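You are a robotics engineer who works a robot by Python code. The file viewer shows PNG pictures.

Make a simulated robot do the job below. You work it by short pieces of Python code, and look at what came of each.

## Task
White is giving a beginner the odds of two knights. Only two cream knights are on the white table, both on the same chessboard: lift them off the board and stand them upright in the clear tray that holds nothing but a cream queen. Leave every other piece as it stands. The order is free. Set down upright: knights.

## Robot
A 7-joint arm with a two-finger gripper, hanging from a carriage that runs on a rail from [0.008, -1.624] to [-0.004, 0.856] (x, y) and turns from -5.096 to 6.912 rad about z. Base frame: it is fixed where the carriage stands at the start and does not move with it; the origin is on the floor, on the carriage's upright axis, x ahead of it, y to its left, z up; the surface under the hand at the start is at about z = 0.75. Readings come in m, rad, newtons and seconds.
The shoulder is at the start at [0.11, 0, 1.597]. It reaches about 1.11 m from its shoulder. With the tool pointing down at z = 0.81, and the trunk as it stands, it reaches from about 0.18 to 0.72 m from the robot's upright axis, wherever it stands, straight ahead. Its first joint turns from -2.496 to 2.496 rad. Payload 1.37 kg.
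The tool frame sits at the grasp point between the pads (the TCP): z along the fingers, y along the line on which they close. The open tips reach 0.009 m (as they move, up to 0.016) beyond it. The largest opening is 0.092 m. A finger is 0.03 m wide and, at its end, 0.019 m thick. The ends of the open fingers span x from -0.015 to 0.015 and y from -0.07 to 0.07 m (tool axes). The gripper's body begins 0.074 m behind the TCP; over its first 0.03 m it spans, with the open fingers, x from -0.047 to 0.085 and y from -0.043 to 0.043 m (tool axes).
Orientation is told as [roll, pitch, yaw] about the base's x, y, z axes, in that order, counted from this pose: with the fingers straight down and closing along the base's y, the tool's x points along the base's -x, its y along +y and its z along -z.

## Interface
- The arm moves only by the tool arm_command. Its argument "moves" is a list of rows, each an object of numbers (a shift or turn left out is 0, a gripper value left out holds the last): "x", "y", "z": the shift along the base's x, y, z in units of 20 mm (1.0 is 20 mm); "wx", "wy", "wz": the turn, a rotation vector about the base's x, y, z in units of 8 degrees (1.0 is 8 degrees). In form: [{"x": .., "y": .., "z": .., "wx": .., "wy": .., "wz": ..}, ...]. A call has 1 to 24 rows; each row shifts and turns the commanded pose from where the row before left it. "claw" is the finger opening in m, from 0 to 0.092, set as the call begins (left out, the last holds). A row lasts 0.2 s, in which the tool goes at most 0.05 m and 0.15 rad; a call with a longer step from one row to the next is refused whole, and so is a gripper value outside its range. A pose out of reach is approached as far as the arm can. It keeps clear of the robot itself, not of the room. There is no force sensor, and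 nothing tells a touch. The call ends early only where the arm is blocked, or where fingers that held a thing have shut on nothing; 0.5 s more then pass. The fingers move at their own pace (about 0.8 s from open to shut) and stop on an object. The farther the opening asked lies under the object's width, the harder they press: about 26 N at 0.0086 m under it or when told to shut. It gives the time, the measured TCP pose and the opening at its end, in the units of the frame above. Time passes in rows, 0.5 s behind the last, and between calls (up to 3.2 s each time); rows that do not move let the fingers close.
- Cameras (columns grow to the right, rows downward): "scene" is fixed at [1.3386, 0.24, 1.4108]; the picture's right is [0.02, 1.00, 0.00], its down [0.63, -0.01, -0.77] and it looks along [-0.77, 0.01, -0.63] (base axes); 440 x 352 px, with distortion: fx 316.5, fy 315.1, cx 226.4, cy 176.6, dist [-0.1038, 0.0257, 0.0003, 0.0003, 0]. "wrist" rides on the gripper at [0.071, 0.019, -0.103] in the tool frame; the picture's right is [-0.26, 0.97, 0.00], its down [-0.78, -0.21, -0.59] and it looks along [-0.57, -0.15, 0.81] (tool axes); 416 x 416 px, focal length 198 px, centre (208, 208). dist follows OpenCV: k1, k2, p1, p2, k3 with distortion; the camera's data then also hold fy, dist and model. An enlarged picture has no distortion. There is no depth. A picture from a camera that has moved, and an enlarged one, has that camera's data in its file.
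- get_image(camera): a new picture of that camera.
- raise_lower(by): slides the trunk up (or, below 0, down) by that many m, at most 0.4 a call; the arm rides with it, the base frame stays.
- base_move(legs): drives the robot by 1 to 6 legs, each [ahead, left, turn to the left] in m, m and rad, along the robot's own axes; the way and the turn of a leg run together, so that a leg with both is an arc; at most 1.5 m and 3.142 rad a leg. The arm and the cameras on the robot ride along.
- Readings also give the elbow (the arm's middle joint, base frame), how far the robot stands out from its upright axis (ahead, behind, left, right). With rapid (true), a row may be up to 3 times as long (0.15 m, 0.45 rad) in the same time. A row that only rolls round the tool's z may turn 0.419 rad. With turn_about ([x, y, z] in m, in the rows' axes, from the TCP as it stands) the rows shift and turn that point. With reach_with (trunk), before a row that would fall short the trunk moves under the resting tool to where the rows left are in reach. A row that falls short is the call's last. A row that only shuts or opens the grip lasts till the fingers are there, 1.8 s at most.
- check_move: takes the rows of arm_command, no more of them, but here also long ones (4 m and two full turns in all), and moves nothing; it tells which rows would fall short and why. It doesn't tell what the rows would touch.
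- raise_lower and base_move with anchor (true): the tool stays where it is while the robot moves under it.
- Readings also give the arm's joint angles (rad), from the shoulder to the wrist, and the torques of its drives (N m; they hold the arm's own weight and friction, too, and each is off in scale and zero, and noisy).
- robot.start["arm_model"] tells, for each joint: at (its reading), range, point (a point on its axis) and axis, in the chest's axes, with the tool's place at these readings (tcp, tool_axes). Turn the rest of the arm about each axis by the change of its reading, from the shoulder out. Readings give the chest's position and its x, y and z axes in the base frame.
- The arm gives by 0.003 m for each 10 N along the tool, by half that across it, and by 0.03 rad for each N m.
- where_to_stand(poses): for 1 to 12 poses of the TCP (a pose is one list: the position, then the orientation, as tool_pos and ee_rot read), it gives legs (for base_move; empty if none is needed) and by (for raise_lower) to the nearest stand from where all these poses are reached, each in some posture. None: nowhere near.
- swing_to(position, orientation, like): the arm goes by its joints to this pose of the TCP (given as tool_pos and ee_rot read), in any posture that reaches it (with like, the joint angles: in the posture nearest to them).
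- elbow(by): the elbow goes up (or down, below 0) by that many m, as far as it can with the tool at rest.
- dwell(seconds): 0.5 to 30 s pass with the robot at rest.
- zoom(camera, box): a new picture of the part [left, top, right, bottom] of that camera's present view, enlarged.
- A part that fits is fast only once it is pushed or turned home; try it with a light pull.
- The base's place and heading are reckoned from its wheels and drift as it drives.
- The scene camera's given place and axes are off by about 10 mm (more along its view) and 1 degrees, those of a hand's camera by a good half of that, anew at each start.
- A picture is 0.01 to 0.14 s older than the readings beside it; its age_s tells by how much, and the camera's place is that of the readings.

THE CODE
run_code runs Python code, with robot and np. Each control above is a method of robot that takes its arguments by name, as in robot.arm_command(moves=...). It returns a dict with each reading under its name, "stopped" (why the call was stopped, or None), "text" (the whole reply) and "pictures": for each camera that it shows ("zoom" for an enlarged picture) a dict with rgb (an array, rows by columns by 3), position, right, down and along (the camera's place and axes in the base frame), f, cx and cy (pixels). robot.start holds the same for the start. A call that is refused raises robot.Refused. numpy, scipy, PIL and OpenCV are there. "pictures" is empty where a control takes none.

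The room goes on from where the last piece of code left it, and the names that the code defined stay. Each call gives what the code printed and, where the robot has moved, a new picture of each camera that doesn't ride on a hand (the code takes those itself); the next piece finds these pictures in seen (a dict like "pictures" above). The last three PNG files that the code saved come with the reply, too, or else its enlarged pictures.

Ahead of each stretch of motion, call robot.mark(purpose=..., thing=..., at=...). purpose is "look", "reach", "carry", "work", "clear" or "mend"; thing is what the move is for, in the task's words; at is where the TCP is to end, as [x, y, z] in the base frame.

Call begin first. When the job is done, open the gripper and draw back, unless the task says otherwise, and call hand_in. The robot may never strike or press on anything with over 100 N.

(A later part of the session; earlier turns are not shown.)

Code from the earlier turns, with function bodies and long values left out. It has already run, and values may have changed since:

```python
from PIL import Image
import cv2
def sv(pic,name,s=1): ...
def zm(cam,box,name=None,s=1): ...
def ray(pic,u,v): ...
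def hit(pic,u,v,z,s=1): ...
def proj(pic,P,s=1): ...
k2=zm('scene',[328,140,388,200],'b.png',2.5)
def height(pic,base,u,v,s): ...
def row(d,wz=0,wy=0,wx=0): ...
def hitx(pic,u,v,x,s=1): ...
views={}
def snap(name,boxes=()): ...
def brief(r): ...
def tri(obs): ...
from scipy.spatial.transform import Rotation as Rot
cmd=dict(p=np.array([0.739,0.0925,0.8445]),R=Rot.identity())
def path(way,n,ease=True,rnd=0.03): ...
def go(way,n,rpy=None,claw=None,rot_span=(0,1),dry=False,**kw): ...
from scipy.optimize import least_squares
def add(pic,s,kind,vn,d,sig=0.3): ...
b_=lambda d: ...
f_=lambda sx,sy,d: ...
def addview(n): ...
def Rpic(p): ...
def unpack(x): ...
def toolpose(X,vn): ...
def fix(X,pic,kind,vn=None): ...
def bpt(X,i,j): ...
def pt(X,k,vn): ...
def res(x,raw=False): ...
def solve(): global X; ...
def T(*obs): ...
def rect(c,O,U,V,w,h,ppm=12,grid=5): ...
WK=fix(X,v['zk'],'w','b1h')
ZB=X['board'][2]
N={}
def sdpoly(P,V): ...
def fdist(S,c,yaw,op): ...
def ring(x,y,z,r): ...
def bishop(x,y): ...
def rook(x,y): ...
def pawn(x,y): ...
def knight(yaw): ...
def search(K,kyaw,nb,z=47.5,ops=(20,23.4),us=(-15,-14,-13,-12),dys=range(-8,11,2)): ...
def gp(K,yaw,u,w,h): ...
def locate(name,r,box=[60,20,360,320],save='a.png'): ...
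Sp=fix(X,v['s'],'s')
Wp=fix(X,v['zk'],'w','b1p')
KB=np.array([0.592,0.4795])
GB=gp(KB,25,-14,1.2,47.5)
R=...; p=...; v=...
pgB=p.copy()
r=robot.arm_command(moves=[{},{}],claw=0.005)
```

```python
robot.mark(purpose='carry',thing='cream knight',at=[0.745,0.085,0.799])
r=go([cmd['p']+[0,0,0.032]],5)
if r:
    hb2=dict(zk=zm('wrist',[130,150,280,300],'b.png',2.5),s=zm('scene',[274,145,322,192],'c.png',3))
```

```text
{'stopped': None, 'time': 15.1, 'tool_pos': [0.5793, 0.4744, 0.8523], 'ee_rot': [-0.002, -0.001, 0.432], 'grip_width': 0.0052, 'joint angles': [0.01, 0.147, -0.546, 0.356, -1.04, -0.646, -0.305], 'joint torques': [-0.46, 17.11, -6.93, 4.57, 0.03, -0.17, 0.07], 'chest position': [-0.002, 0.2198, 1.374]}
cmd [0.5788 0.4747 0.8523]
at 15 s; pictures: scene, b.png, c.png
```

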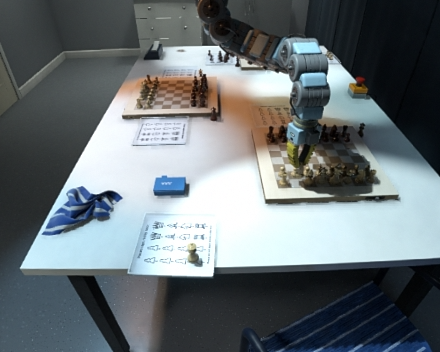

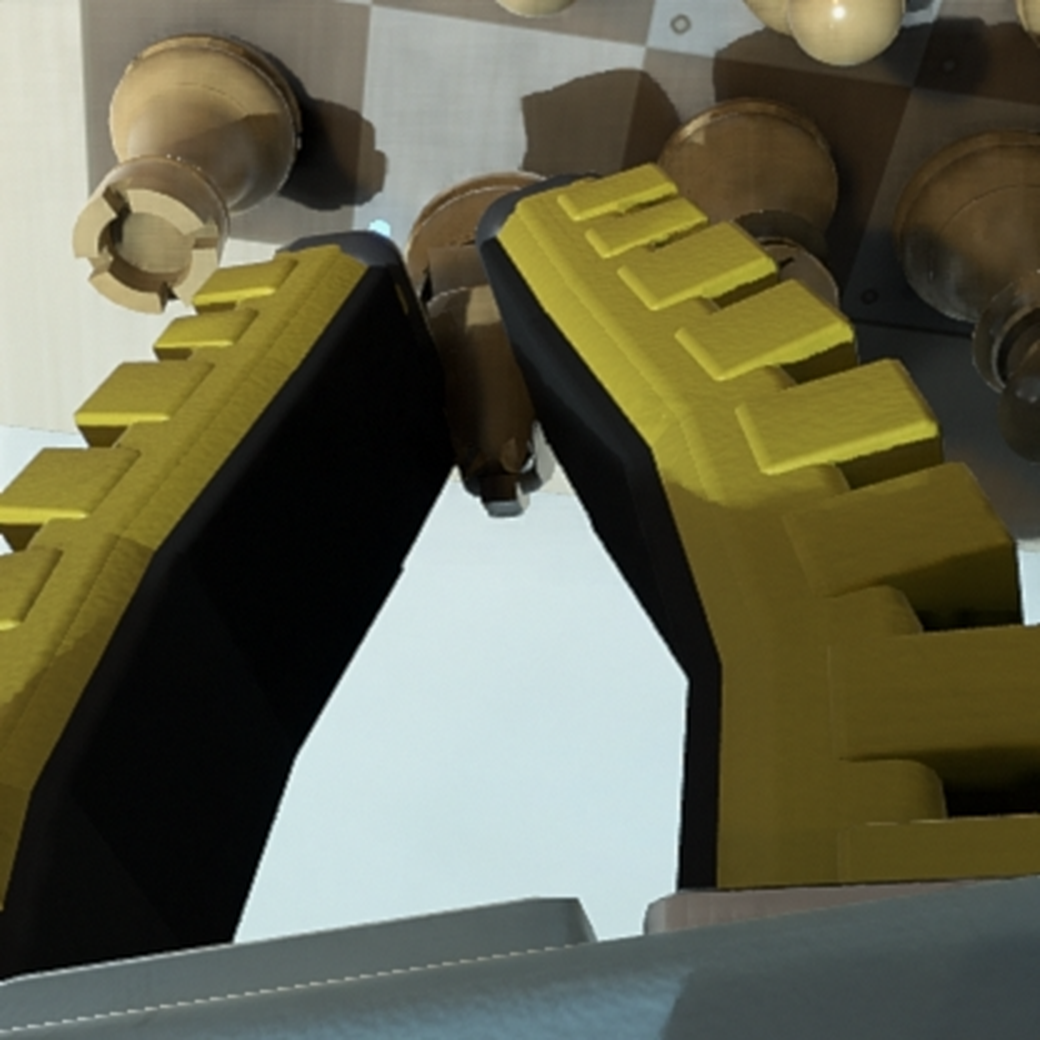

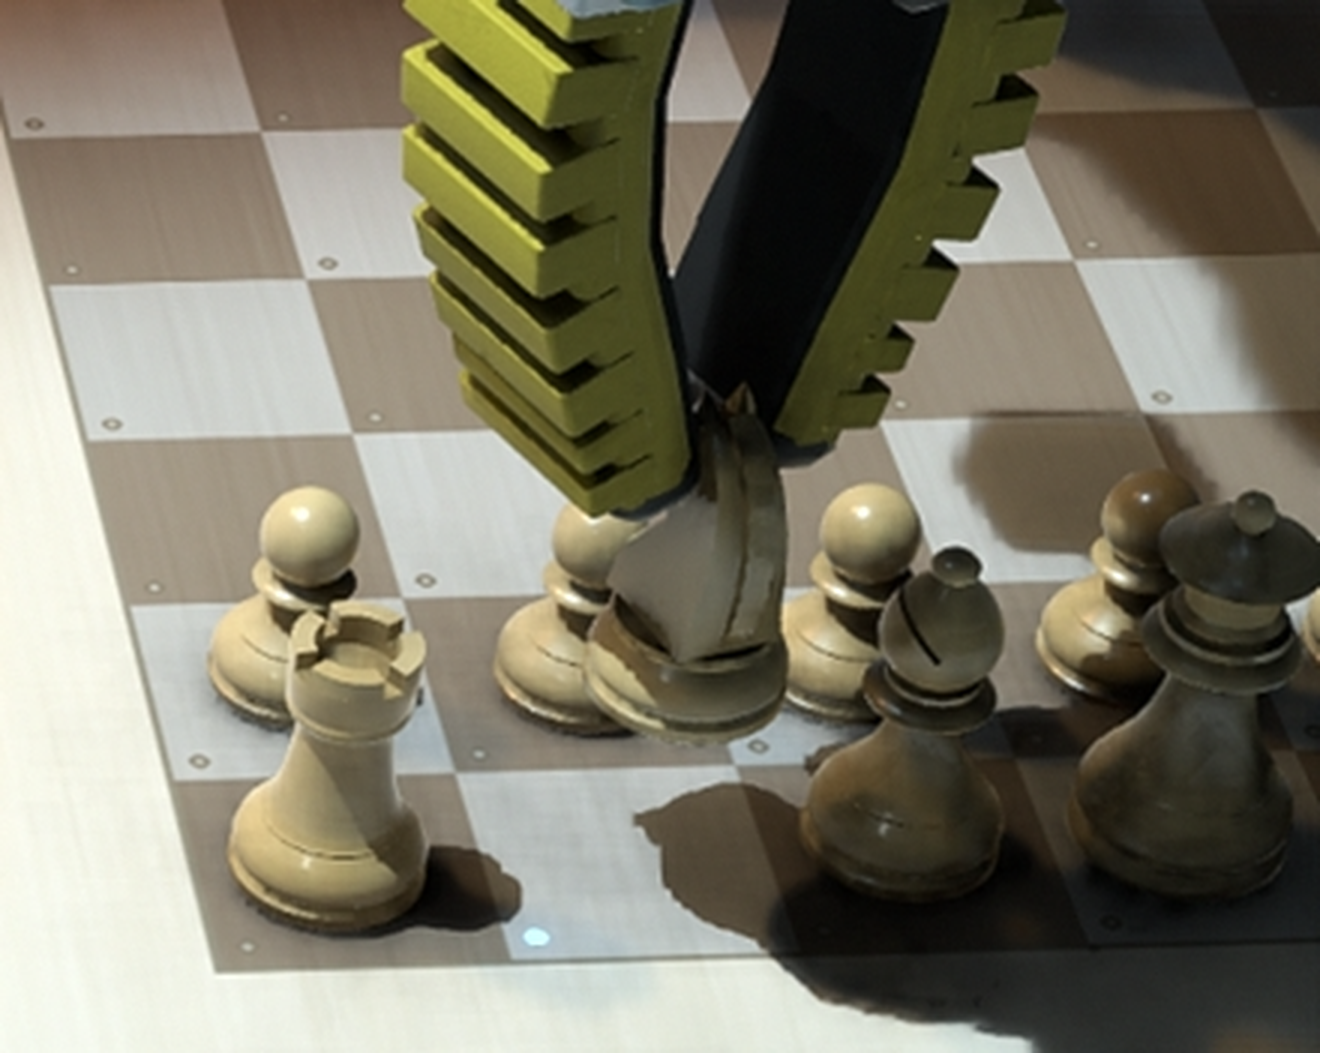

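```python
TZ=X['tz'][0]
offB=np.r_[pgB[:2]-KB,0.8203-ZB];print(offB)
PB=np.array([0.780,0.141,TZ])+offB
robot.mark(purpose='carry',thing='cream knight',at=PB.tolist())
r=go([[0.640,0.470,0.862],PB+[0,0,0.05],PB+[0,0,0.007]],20)
if r:
    v=snap('t1',[[60,60,360,360],[130,150,280,300]]);v['pose']=(r['tool_pos'],r['ee_rot']);sv(v['z'][0],'a.png',2.5);sv(v['z'][1],'b.png',2.5)
    v['s']=zm('scene',[160,200,215,255],'c.png',3)
```

```text
[-0.0118 -0.0048  0.0475]
{'stopped': None, 'time': 19.4, 'tool_pos': [0.7676, 0.1358, 0.8066], 'ee_rot': [0.0, 0.001, 0.432], 'grip_width': 0.0052, 'joint angles': [0.524, 0.398, -0.258, 0.042, -0.185, -0.469, -0.442], 'joint torques': [-0.55, 25.65, -2.47, 6.43, -0.11, 0.06, 0.05], 'chest position': [-0.0004, 0.2213, 1.373]}
cmd [0.7682 0.1362 0.8064]
at 19 s; pictures: scene, a.png, b.png, c.png
```

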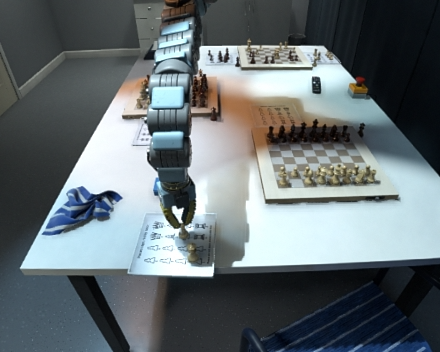

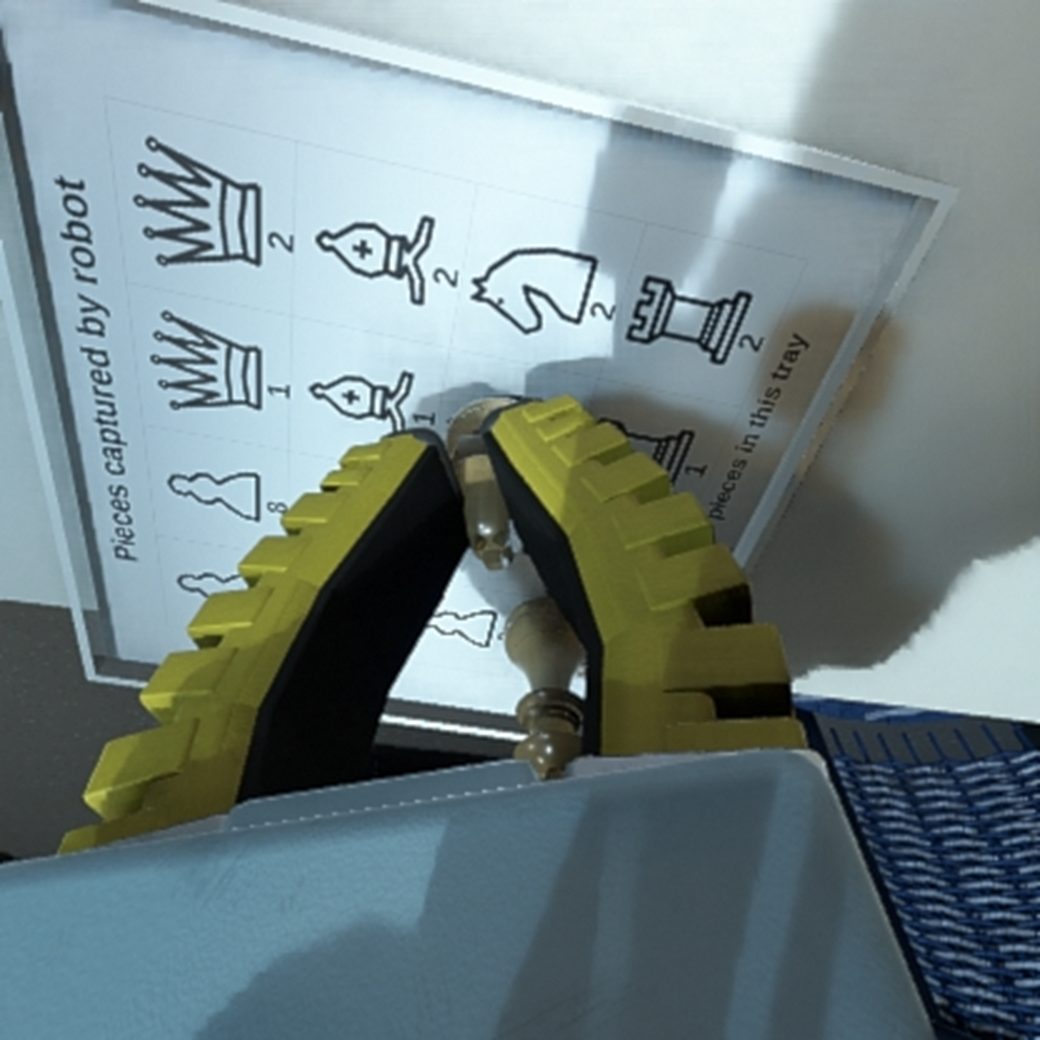

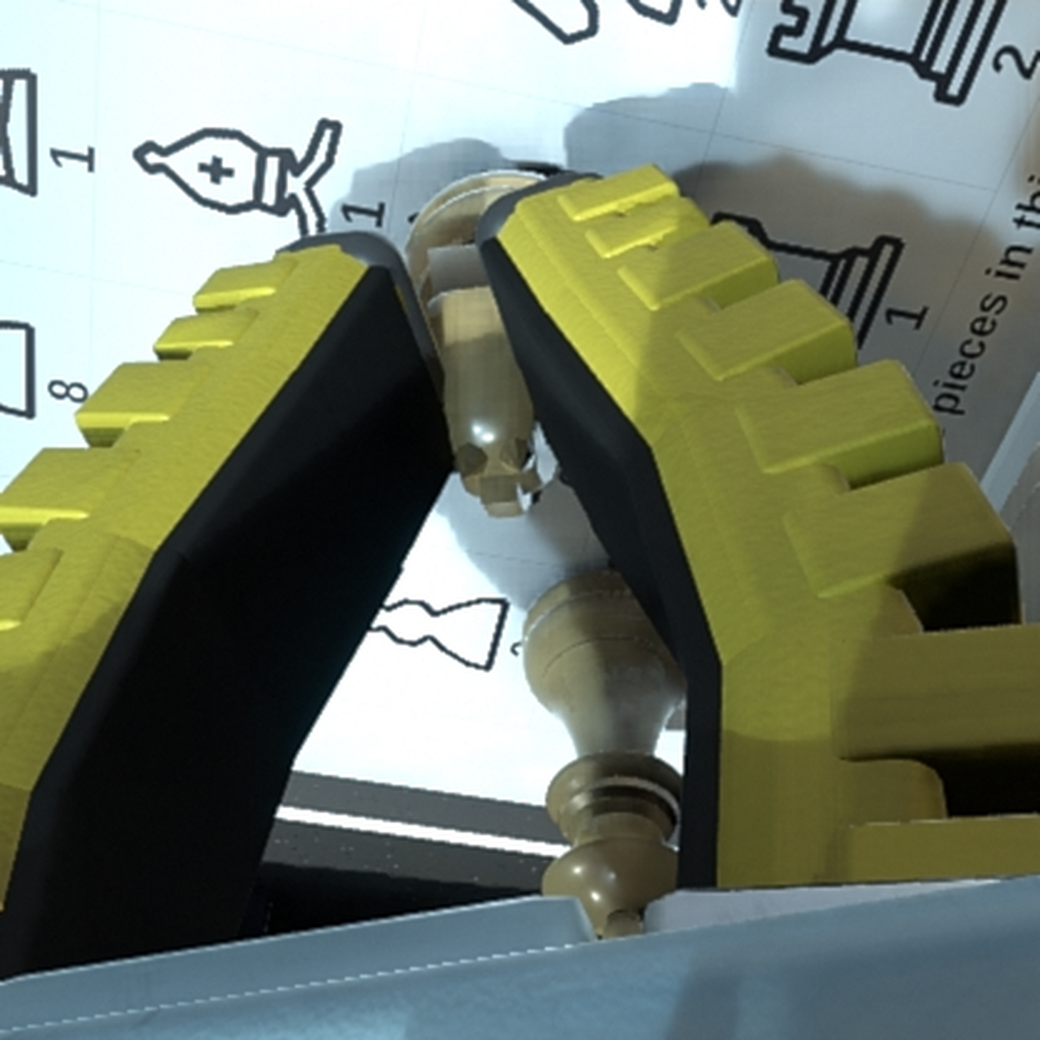

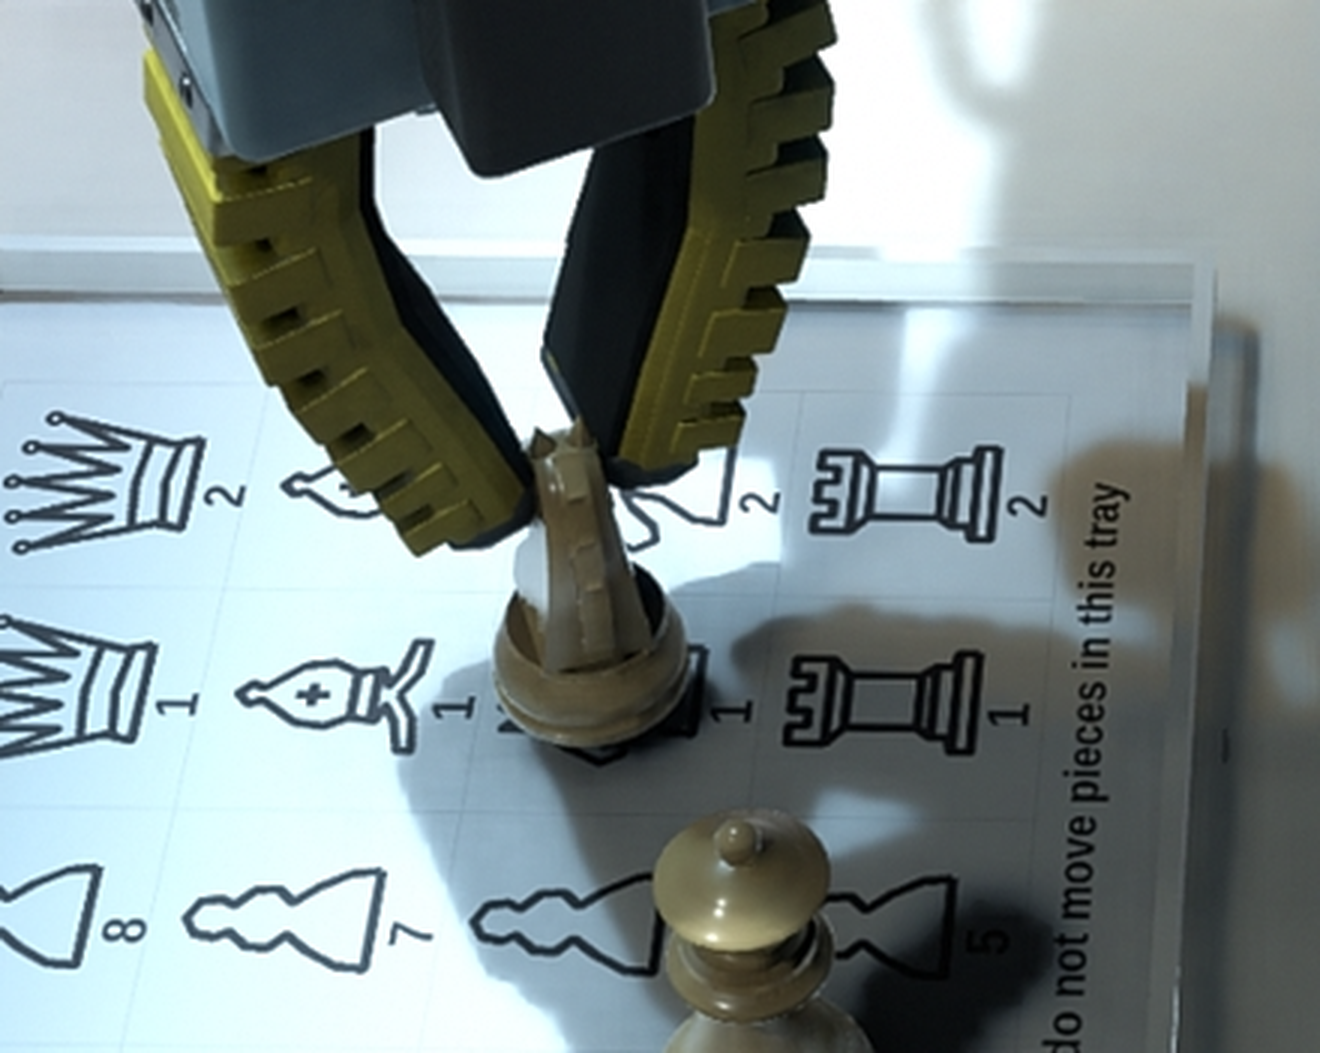

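```python
v=views['t1'];Wt=fix(X,v['z'][1],'w','t1');St=fix(X,v['s'],'s')
eL=T((Wt,(470,463),2.5),(St,(539,428),3));eR=T((Wt,(513,459),2.5),(St,(580,415),3));fl=T((Wt,(217,169),2.5),(St,(314,693),3));f2=T((Wt,(901,241),2.5),(St,(981,653),3))
print(eL,eR,fl,f2)
gap=(eL[0][2]+eR[0][2])/2-0.0487-(fl[0][2]+f2[0][2])/2;print('gap',gap)
if 0.005<gap<0.0095:
    r=go([cmd['p']-[0,0,(gap+0.007)/2]],3)
    zm('scene',[160,200,215,255],'c.png',3)
```

```text
(array([0.7769, 0.1375, 0.8067]), 0.2) (array([0.7751, 0.1424, 0.8072]), 0.8) (array([0.7763, 0.1005, 0.7525]), 0.3) (array([0.7714, 0.1942, 0.7519]), 0.7)
gap 0.006023610872579077
{'stopped': None, 'time': 20.4, 'tool_pos': [0.7694, 0.1375, 0.7998], 'ee_rot': [-0.002, -0.001, 0.432], 'grip_width': 0.0058, 'joint angles': [0.487, 0.403, -0.234, 0.031, -0.164, -0.457, -0.447], 'joint torques': [-0.88, 20.72, -1.66, 4.98, -0.06, 0.01, -0.01], 'chest position': [-0.0003, 0.2214, 1.3731]}
cmd [0.7682 0.1362 0.7999]
at 20 s; pictures: scene, c.png
```

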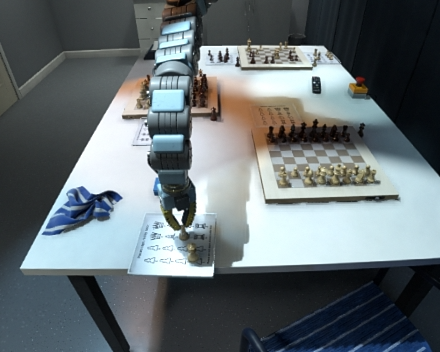

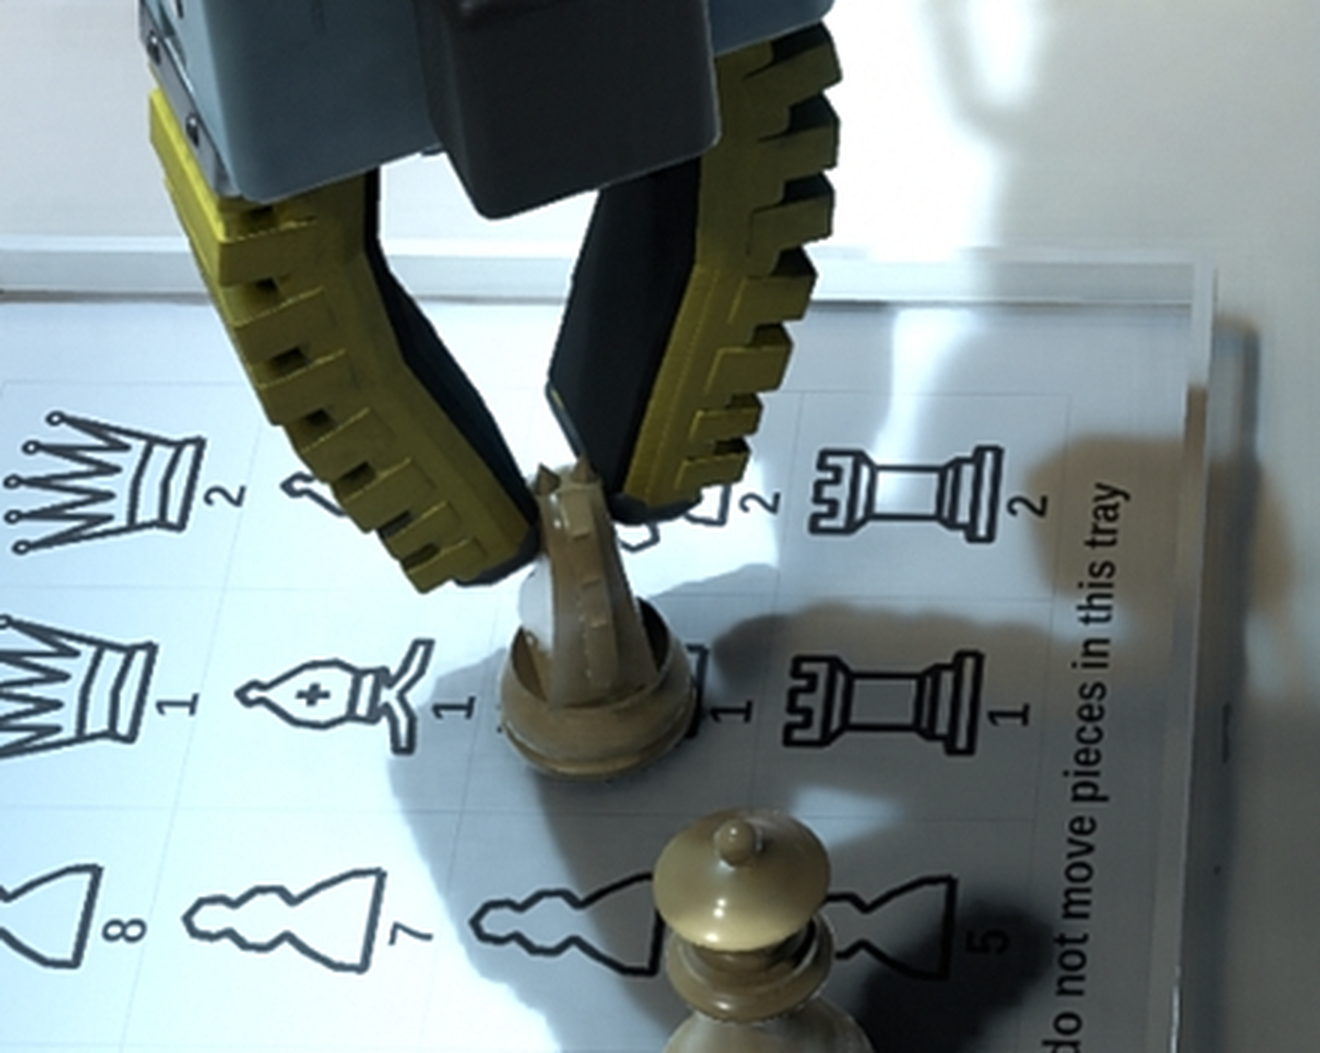

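```python
robot.mark(purpose='clear',thing='cream knight',at=cmd['p'].tolist())
r=robot.arm_command(moves=[{}],claw=0.0188);brief(r)
zm('scene',[160,200,215,255],'c.png',3)
KG=np.array([0.5868,0.6784])
nbG={'B':(bishop,N['Bf1']),'R':(rook,N['Rh1']),'Pg':(pawn,N['Pg2']),'Ph':(pawn,N['Ph2']),'Pf':(pawn,N['Pf2'])}
search(KG,21,nbG,ops=(20,),us=(-16,-15,-14,-13),dys=range(-4,9,2))
K2c=fix(X,k2,'s');kb=hit(K2c,200,606,ZB+.003,2.5);print('king',kb,height(K2c,kb,270,354,2.5))
GG=gp(KG,27,-14,1,47.5)
go([cmd['p']+[0,0,0.06],[GG[0]+.008,GG[1]-.003,0.885],[GG[0],GG[1],0.847]],22,rpy=[0,0,27],rot_span=(.15,.9),dry=True)
```

```text
{'stopped': None, 'time': 21.0, 'tool_pos': [0.7686, 0.1369, 0.8013], 'ee_rot': [-0.002, -0.001, 0.432], 'grip_width': 0.0202, 'joint angles': [0.494, 0.401, -0.237, 0.033, -0.168, -0.457, -0.445], 'joint torques': [-1.03, 24.1, -1.92, 6.43, 0.05, -0.24, 0.0], 'chest position': [-0.0003, 0.2214, 1.373]}
20 -16 1.8 yaw 17 w 1.0 {'B': 4.1, 'R': 2.4, 'Pg': 1.8, 'Ph': 11.3, 'Pf': 11.6, 'N': 2.5}
20 -15 2.1 yaw 17 w -1.0 {'B': 2.2, 'R': 2.2, 'Pg': 2.1, 'Ph': 13.0, 'Pf': 12.0, 'N': 4.4}
20 -14 2.4 yaw 21 w 2.0 {'B': 4.3, 'R': 2.4, 'Pg': 2.4, 'Ph': 12.0, 'Pf': 14.6, 'N': 2.5}
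20 -13 2.5 yaw 23 w 1.0 {'B': 2.9, 'R': 2.7, 'Pg': 2.5, 'Ph': 13.5, 'Pf': 15.9, 'N': 3.9}
king [0.5896 0.5969 0.7758] [0.5896 0.5968 0.8443]
CHECK every row is in reach
[[0.7682 0.1362 0.7999]
 [0.7682 0.1362 0.8031]
 [0.7682 0.1362 0.8129]
 [0.7682 0.1362 0.829 ]
 [0.7658 0.1431 0.8488]
 [0.7575 0.1668 0.8594]
 [0.7469 0.1973 0.8627]
 [0.7348 0.2319 0.8644]
 [0.7215 0.2699 0.8662]
 [0.7074 0.3105 0.8681]
 [0.6926 0.3528 0.8701]
 [0.6775 0.396  0.8721]
 [0.6624 0.4392 0.8741]
 [0.6476 0.4816 0.8761]
 [0.6335 0.5221 0.878 ]
 [0.6202 0.5601 0.8798]
 [0.6081 0.5948 0.8815]
 [0.5974 0.6254 0.8829]
 [0.5882 0.6514 0.8835]
 [0.5803 0.6692 0.8749]
 [0.5765 0.6719 0.8597]
 [0.5745 0.6727 0.8502]
 [0.5739 0.6729 0.847 ]]
at 21 s; pictures: scene, c.png
```

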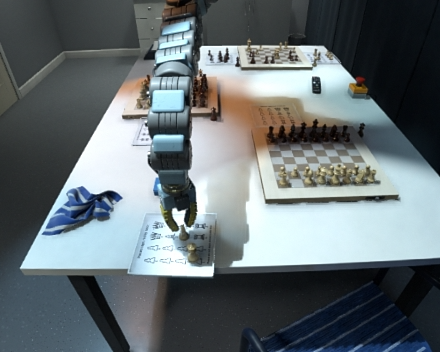

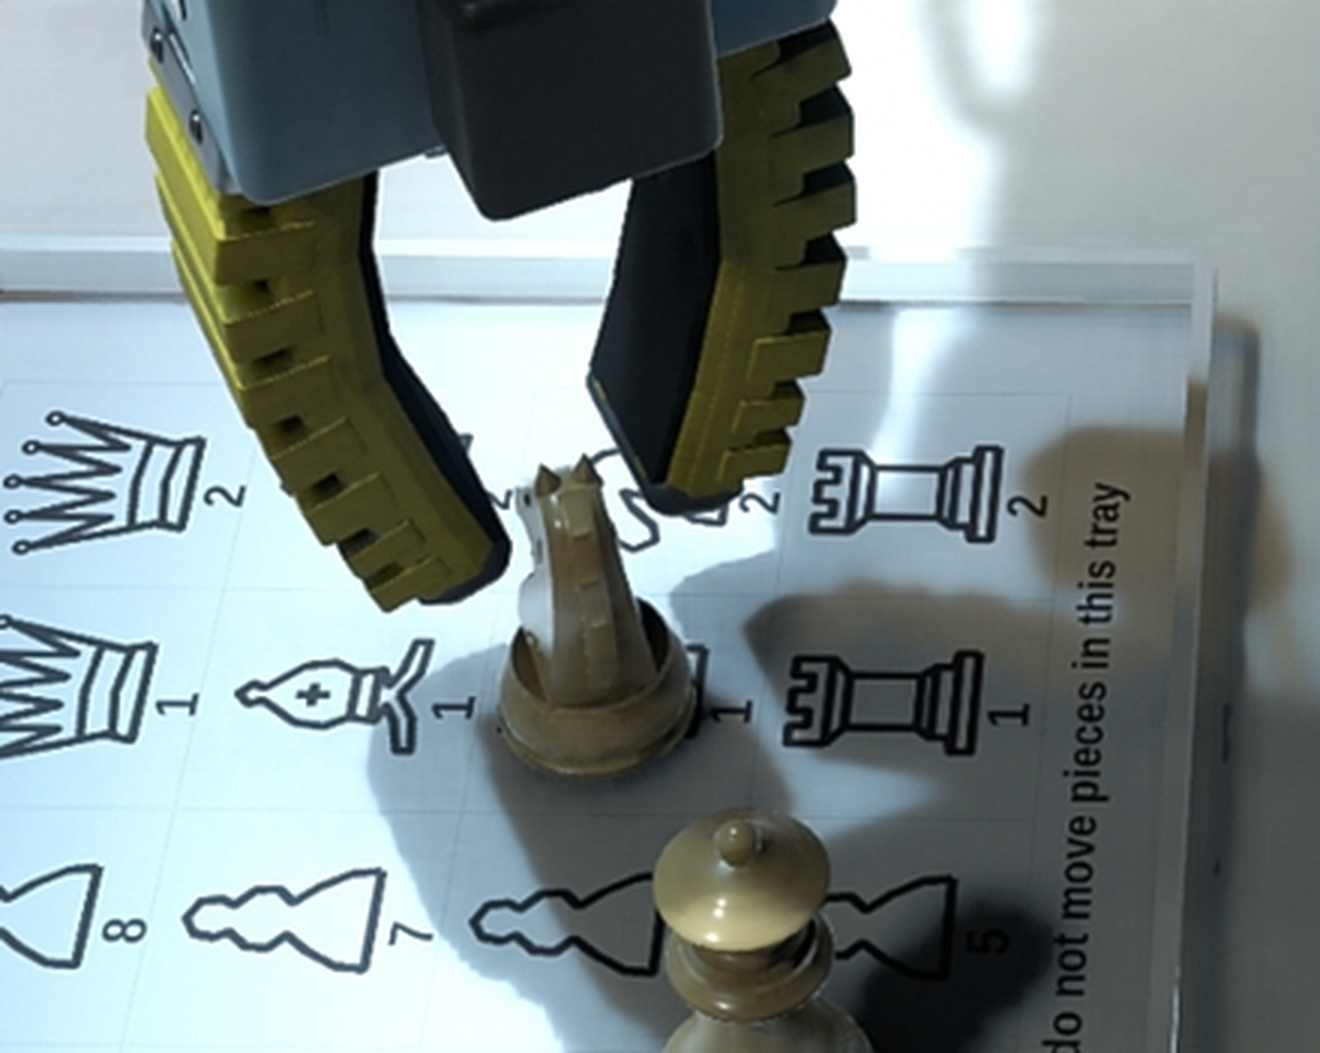

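```python
GG=gp(KG,23,-13.3,1,47.5)
robot.mark(purpose='reach',thing='second cream knight',at=GG.tolist())
r=go([cmd['p']+[0,0,0.065],[GG[0]+.008,GG[1]-.003,0.885],[GG[0],GG[1],0.847]],23,rpy=[0,0,23.2],rot_span=(.15,.9))
if r:
    p,R=locate('g1p',r)
    v=views['g1p'];v['zk']=zm('wrist',[150,130,280,260],'b.png',2.5);v['s']=zm('scene',[336,143,384,190],'c.png',3)
```

```text
{'stopped': None, 'time': 25.9, 'tool_pos': [0.5728, 0.6741, 0.8461], 'ee_rot': [0.0, 0.002, 0.404], 'grip_width': 0.0202, 'joint angles': [-0.148, 0.367, -0.414, 0.091, -0.342, -0.532, 0.503], 'joint torques': [-0.57, 22.83, -4.49, 6.86, -0.07, 0.05, -0.01], 'chest position': [-0.0005, 0.2212, 1.3732]}
cmd [0.5742 0.6741 0.847 ]
4 corners, rms px 0.10467154321520095 TCP [0.5739 0.6731 0.8464] rpy [-0.2474  0.0075 23.1967] minus cmd mm [-0.2616 -1.0076 -0.6341]
at 26 s; pictures: scene, a.png, b.png, c.png
```

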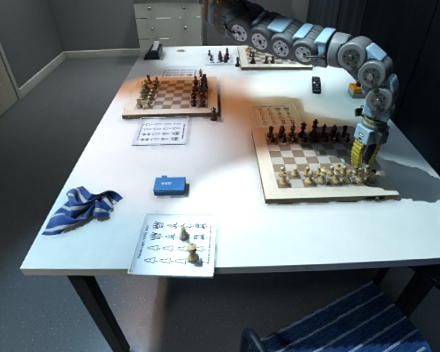

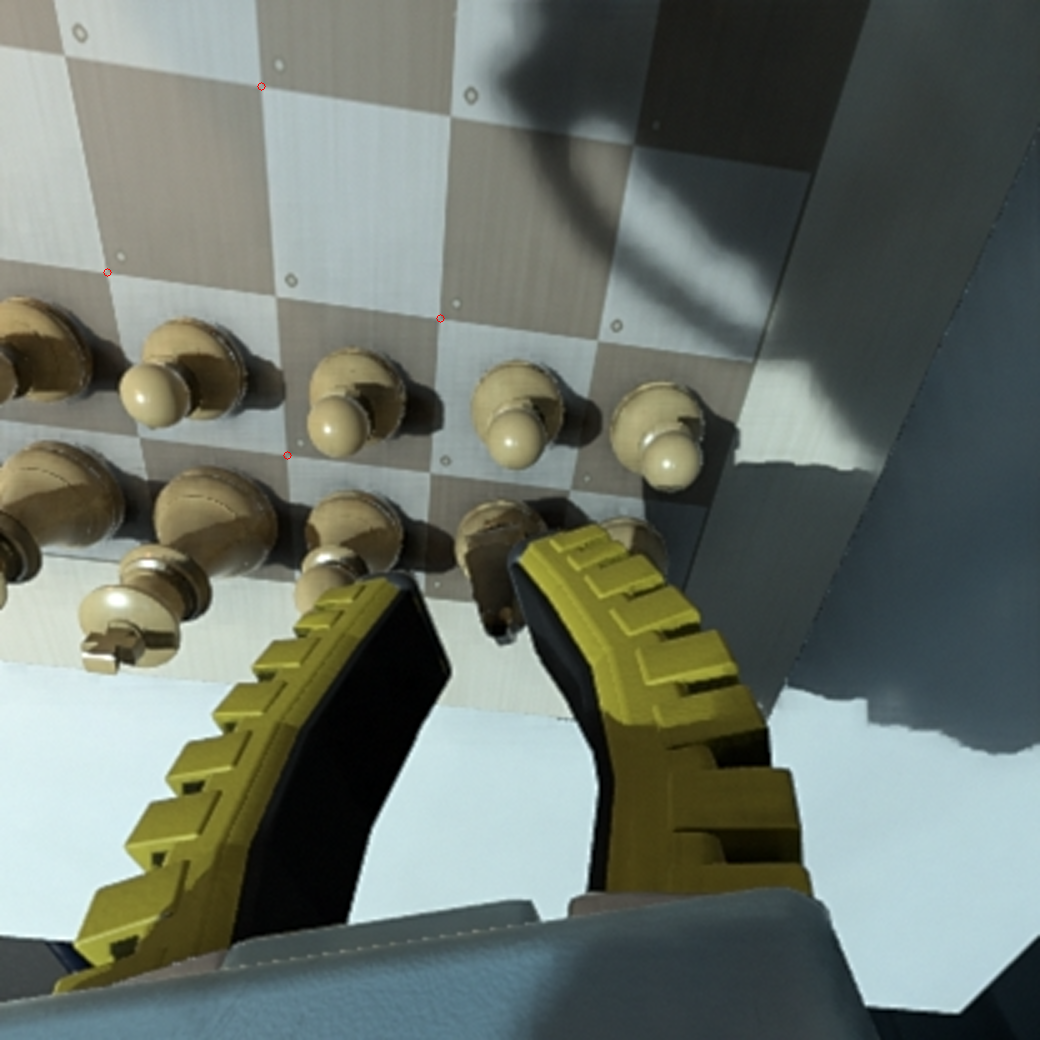

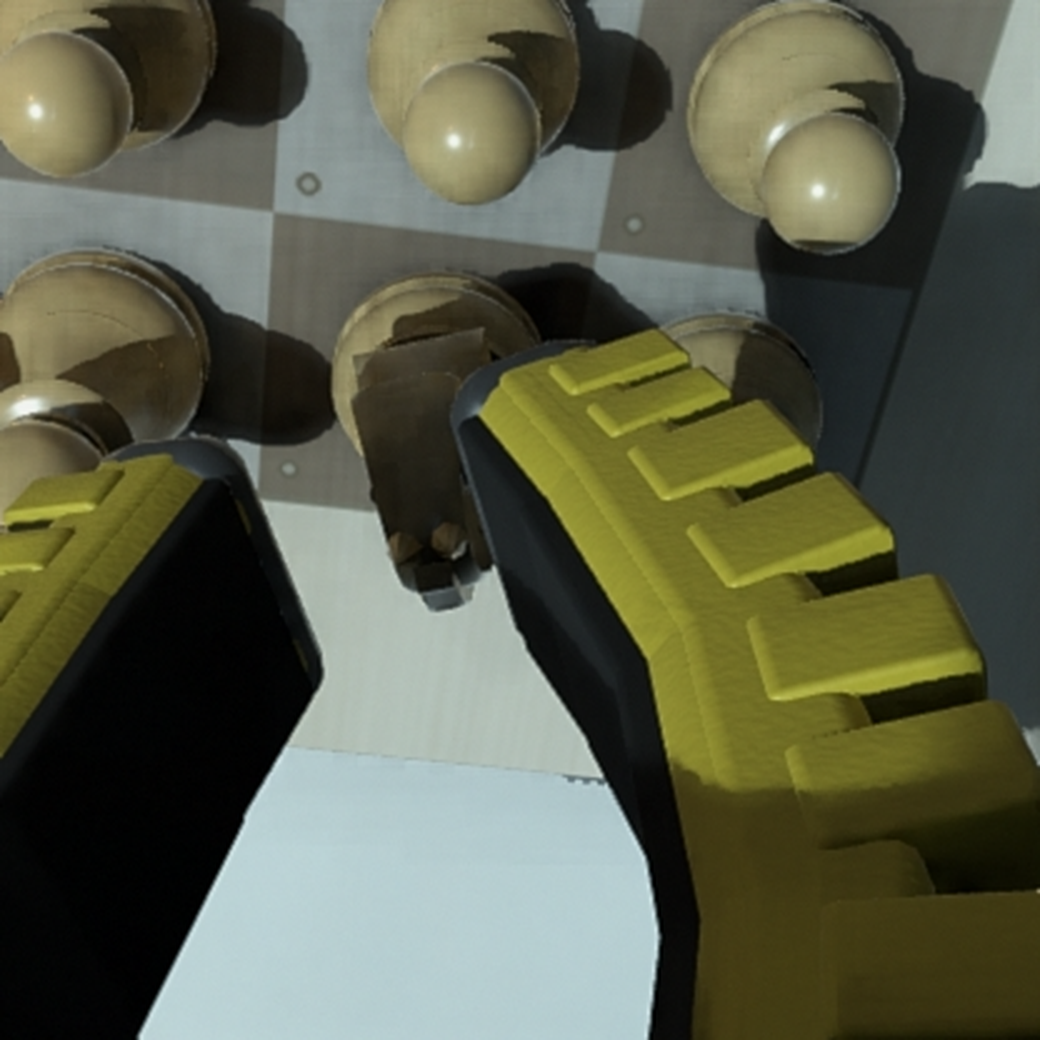

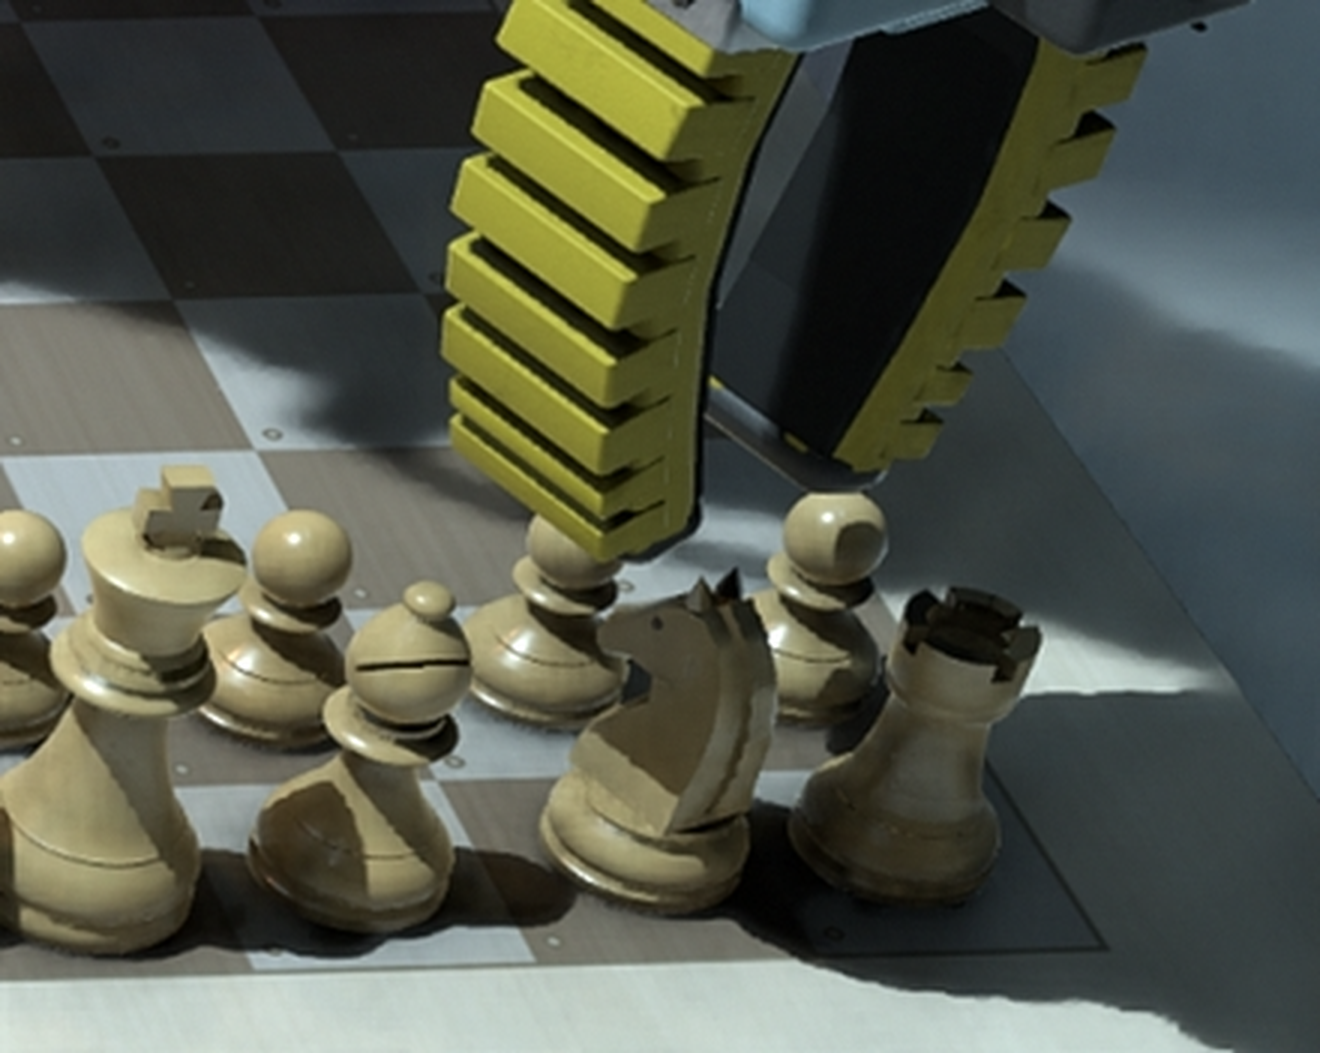

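```python
v=views['g1p'];Sp=fix(X,v['s'],'s');Wp=fix(X,v['zk'],'w','g1p')
for n,l,uv in (('L r1t',(14.6,-28.5,-10.7),(606,559)),('R r1t',(14.6,28.5,-10.7),(923,457)),('R r1r',(14.6,30.1,-5.4),(942,424)),('R r3t',(14.6,35.1,6.0),(1001,346)),('R r3r',(14.6,37.2,13.6),(1026,296))):
    print(n,proj(Sp,p+R@np.array(l)/1000,3),uv)
for n,a,c in (('earL',(405,550),(702,579)),('earR',(451,543),(735,568)),('eyeL',(373,493),(657,623)),('snoutL',(352,400),(598,636)),('chestL',(353,355),(571,760)),('Pg',(471,132),(576,543)),('Ph',(831,183),(835,537)),('Pf',(58,103),(303,557))):
    print(n,T((Wp,a,2.5),(Sp,c,3)))
print('chestR',hit(Wp,485,326,0.786,2.5),'rook top',hit(Sp,974,626,ZB+.0411,3),'rook base',hit(Sp,894,829,ZB+.003,3))
def circ(c,uvs,z):
    P=np.array([hit(c,*uv,z,2.5)[:2] for uv in uvs]);s=np.linalg.lstsq(np.c_[2*P,np.ones(len(P))],(P**2).sum(1),rcond=None)[0];return s[:2],np.sqrt(s[2]+s[:2]@s[:2])
print('rook',circ(Wp,[(665,328),(720,313),(775,326),(810,362),(823,405),(819,438)],ZB+.003))
print('knight',circ(Wp,[(356,455),(332,385),(350,320),(400,279),(450,272),(500,291),(537,335)],ZB+.003))
```

```text
L r1t [601.5757 556.4725] (606, 559)
R r1t [920.2344 452.4766] (923, 457)
R r1r [940.3636 418.7062] (942, 424)
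R r3t [992.6553 342.6263] (1001, 346)
R r3r [1021.0547  293.5731] (1026, 296)
earL (array([0.5845, 0.6754, 0.8208]), 0.0)
earR (array([0.5828, 0.6803, 0.8213]), 0.3)
eyeL (array([0.5834, 0.6716, 0.8123]), 0.2)
snoutL (array([0.5765, 0.668 , 0.8047]), 0.0)
chestL (array([0.5808, 0.6674, 0.7856]), 0.3)
Pg (array([0.5474, 0.6768, 0.7987]), 0.1)
Ph (array([0.5473, 0.7145, 0.7989]), 0.0)
Pf (array([0.5503, 0.6355, 0.7994]), 0.3)
chestR [0.5745 0.6824 0.786 ] rook top [0.5875 0.7145 0.8139] rook base [0.5859 0.715  0.7758]
rook (array([0.5879, 0.7141]), np.float64(0.014554420211902017))
knight (array([0.5881, 0.6785]), np.float64(0.01473580268907826))
at 26 s; pictures: none, as the robot has not moved
```

```python
KG=np.array([0.5864,0.6788])
nbG={'B':(bishop,(0.589,0.6354)),'R':(rook,(0.5871,0.7144)),'Pg':(pawn,(0.5474,0.6768)),'Ph':(pawn,(0.5473,0.7145)),'Pf':(pawn,(0.5503,0.6355))}
GG=gp(KG,23.2,-13.4,0.4,47.7)
c=(GG-np.r_[KG,ZB])*1000
cl={n:round(float(fdist(f(*((np.array(q[:2])-KG)*1000)),c,23.2,20.2)),1) for n,(f,q) in nbG.items()};cl['N']=fdist(knight(22.8),c,23.2,20.2);print(GG,cl)
if min(cl.values())>1.8:
    cmd['p']=np.array([0.5739,0.6734,0.8463])
    robot.mark(purpose='reach',thing='second cream knight',at=GG.tolist())
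    r=go([GG],6)
    if r:
        p,R=locate('g1g',r,save=None)
        v=views['g1g'];v['zk']=zm('wrist',[130,150,280,300],'b.png',2.5);v['s']=zm('scene',[336,143,384,190],'c.png',3)
```

```text
[0.5739 0.6739 0.8205] {'B': 2.5, 'R': 3.2, 'Pg': 2.5, 'Ph': 14.3, 'Pf': 15.9, 'N': np.float64(4.17523558761408)}
{'stopped': None, 'time': 27.6, 'tool_pos': [0.5741, 0.675, 0.8211], 'ee_rot': [0.0, 0.001, 0.405], 'grip_width': 0.0202, 'joint angles': [-0.209, 0.374, -0.367, 0.068, -0.297, -0.501, 0.506], 'joint torques': [-0.6, 23.09, -4.56, 7.68, -0.08, -0.12, -0.02], 'chest position': [-0.0004, 0.2213, 1.3732]}
cmd [0.5739 0.6739 0.8205]
3 corners, rms px 0.09202613059866449 TCP [0.575  0.6746 0.8206] rpy [-0.1016  0.1358 23.2849] minus cmd mm [1.0841 0.738  0.0936]
at 28 s; pictures: scene, b.png, c.png
```

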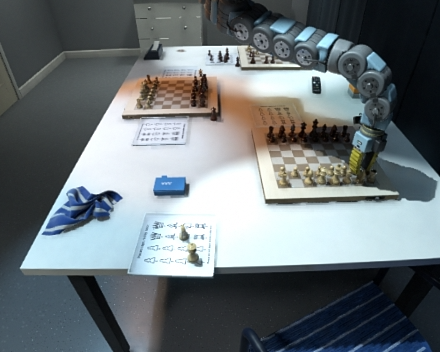

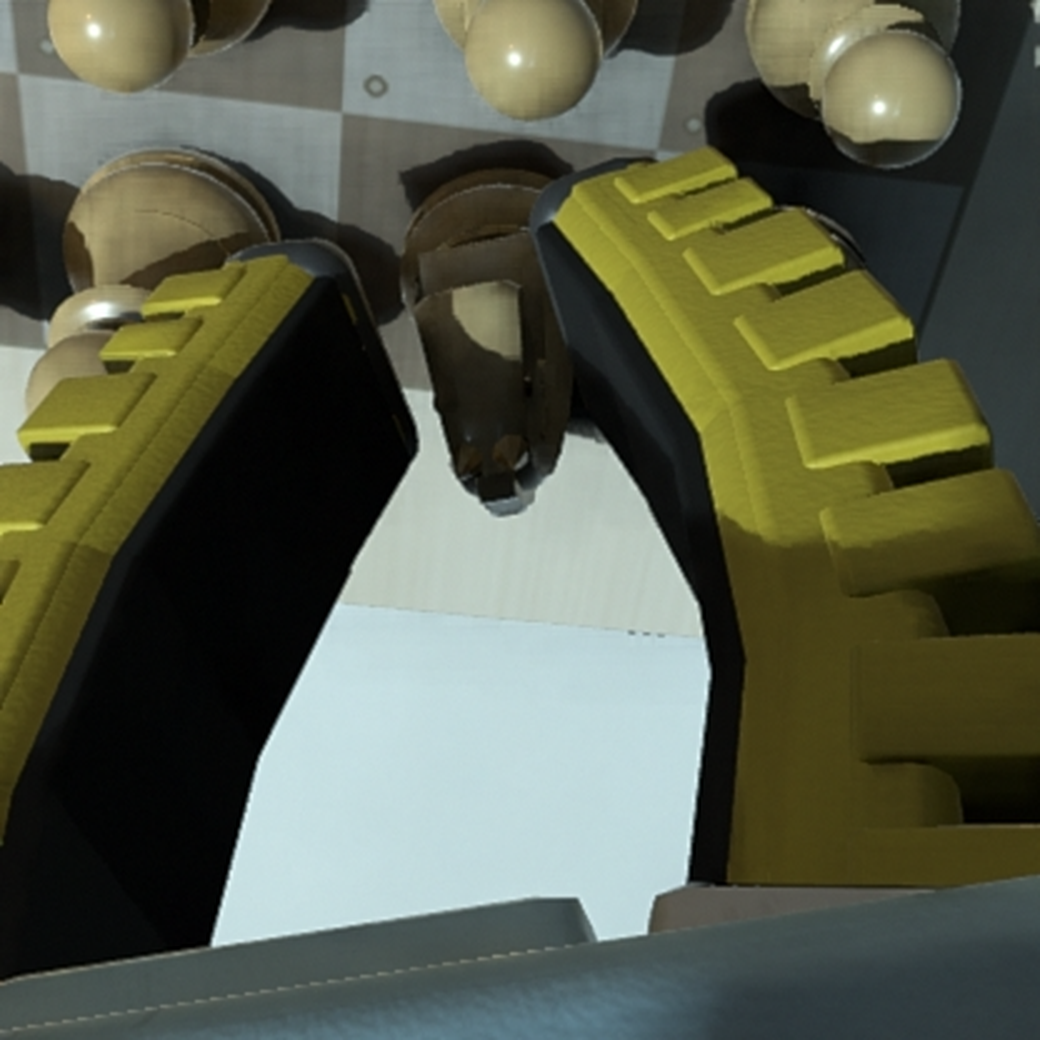

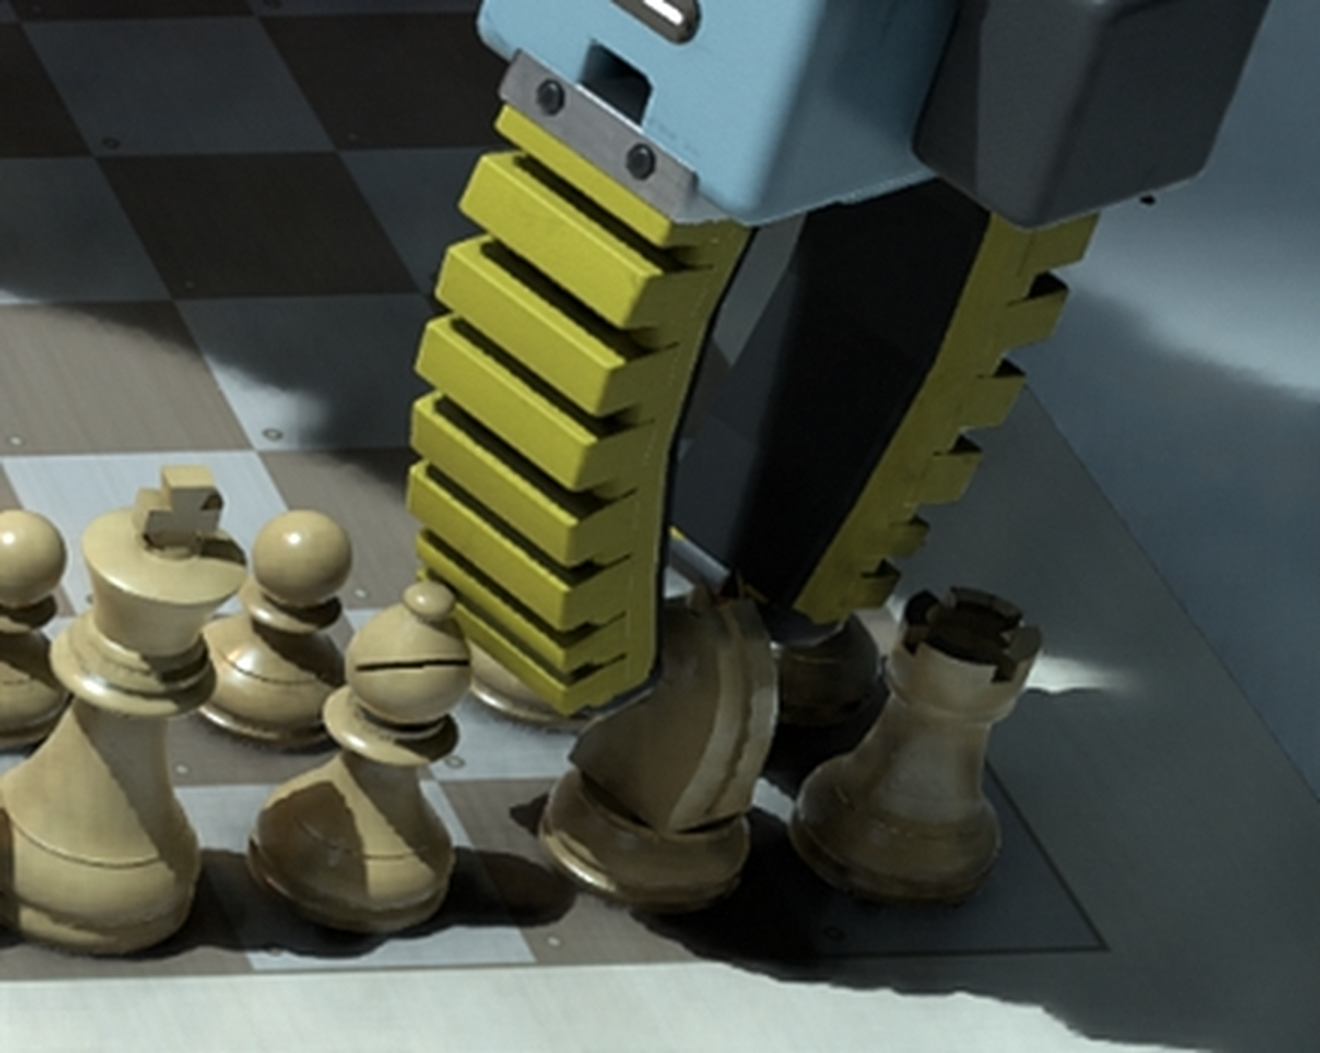

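```python
pgG=p.copy()
r=robot.arm_command(moves=[{}],claw=0.005);brief(r)
hg=dict(zk=zm('wrist',[130,150,280,300],'b.png',2.5),s=zm('scene',[336,143,384,190],'c.png',3))
offG=np.r_[cmd['p'][:2]-KG,pgG[2]-ZB];PG=np.array([0.738,0.142,0.7524])+offG
wayG=[cmd['p']+[0,0,0.045],[0.675,0.655,0.867],PG+[-0.004,0.015,0.058],PG+[0,0,0.007]]
go(wayG,24,dry=True,rnd=0.02)
```

```text
{'stopped': None, 'time': 28.1, 'tool_pos': [0.5736, 0.6753, 0.8206], 'ee_rot': [0.0, 0.001, 0.405], 'grip_width': 0.008, 'joint angles': [-0.206, 0.372, -0.37, 0.07, -0.3, -0.503, 0.506], 'joint torques': [-1.14, 21.27, -3.86, 6.42, 0.11, -0.19, 0.02], 'chest position': [-0.0003, 0.2213, 1.3732]}
CHECK would fall short: row 7 (row 7: the arm can't take that pose from this posture; short by 0.007 m and 0.0 rad; another posture of the arm reaches the last pose; with reach_with the robot looks for a place from which the rows are in reach)
[[0.5739 0.6739 0.8205]
 [0.5739 0.6739 0.8234]
 [0.5739 0.6739 0.8321]
 [0.574  0.6739 0.8465]
 [0.5852 0.6718 0.8613]
 [0.609  0.6673 0.8659]
 [0.638  0.6619 0.8664]
 [0.6683 0.6501 0.8668]
 [0.6787 0.6149 0.8663]
 [0.6824 0.575  0.8656]
 [0.6863 0.5328 0.8649]
 [0.6903 0.4892 0.8641]
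 [0.6945 0.4448 0.8633]
 [0.6986 0.4003 0.8625]
 [0.7026 0.3567 0.8618]
 [0.7065 0.3145 0.861 ]
 [0.7102 0.2746 0.8603]
 [0.7136 0.2376 0.8597]
 [0.7167 0.2041 0.8591]
 [0.7194 0.1748 0.8586]
 [0.7219 0.1527 0.8498]
 [0.7236 0.1444 0.8321]
 [0.7247 0.1404 0.8183]
 [0.7253 0.1379 0.81  ]
 [0.7255 0.1371 0.8072]]
at 28 s; pictures: scene, b.png, c.png
```

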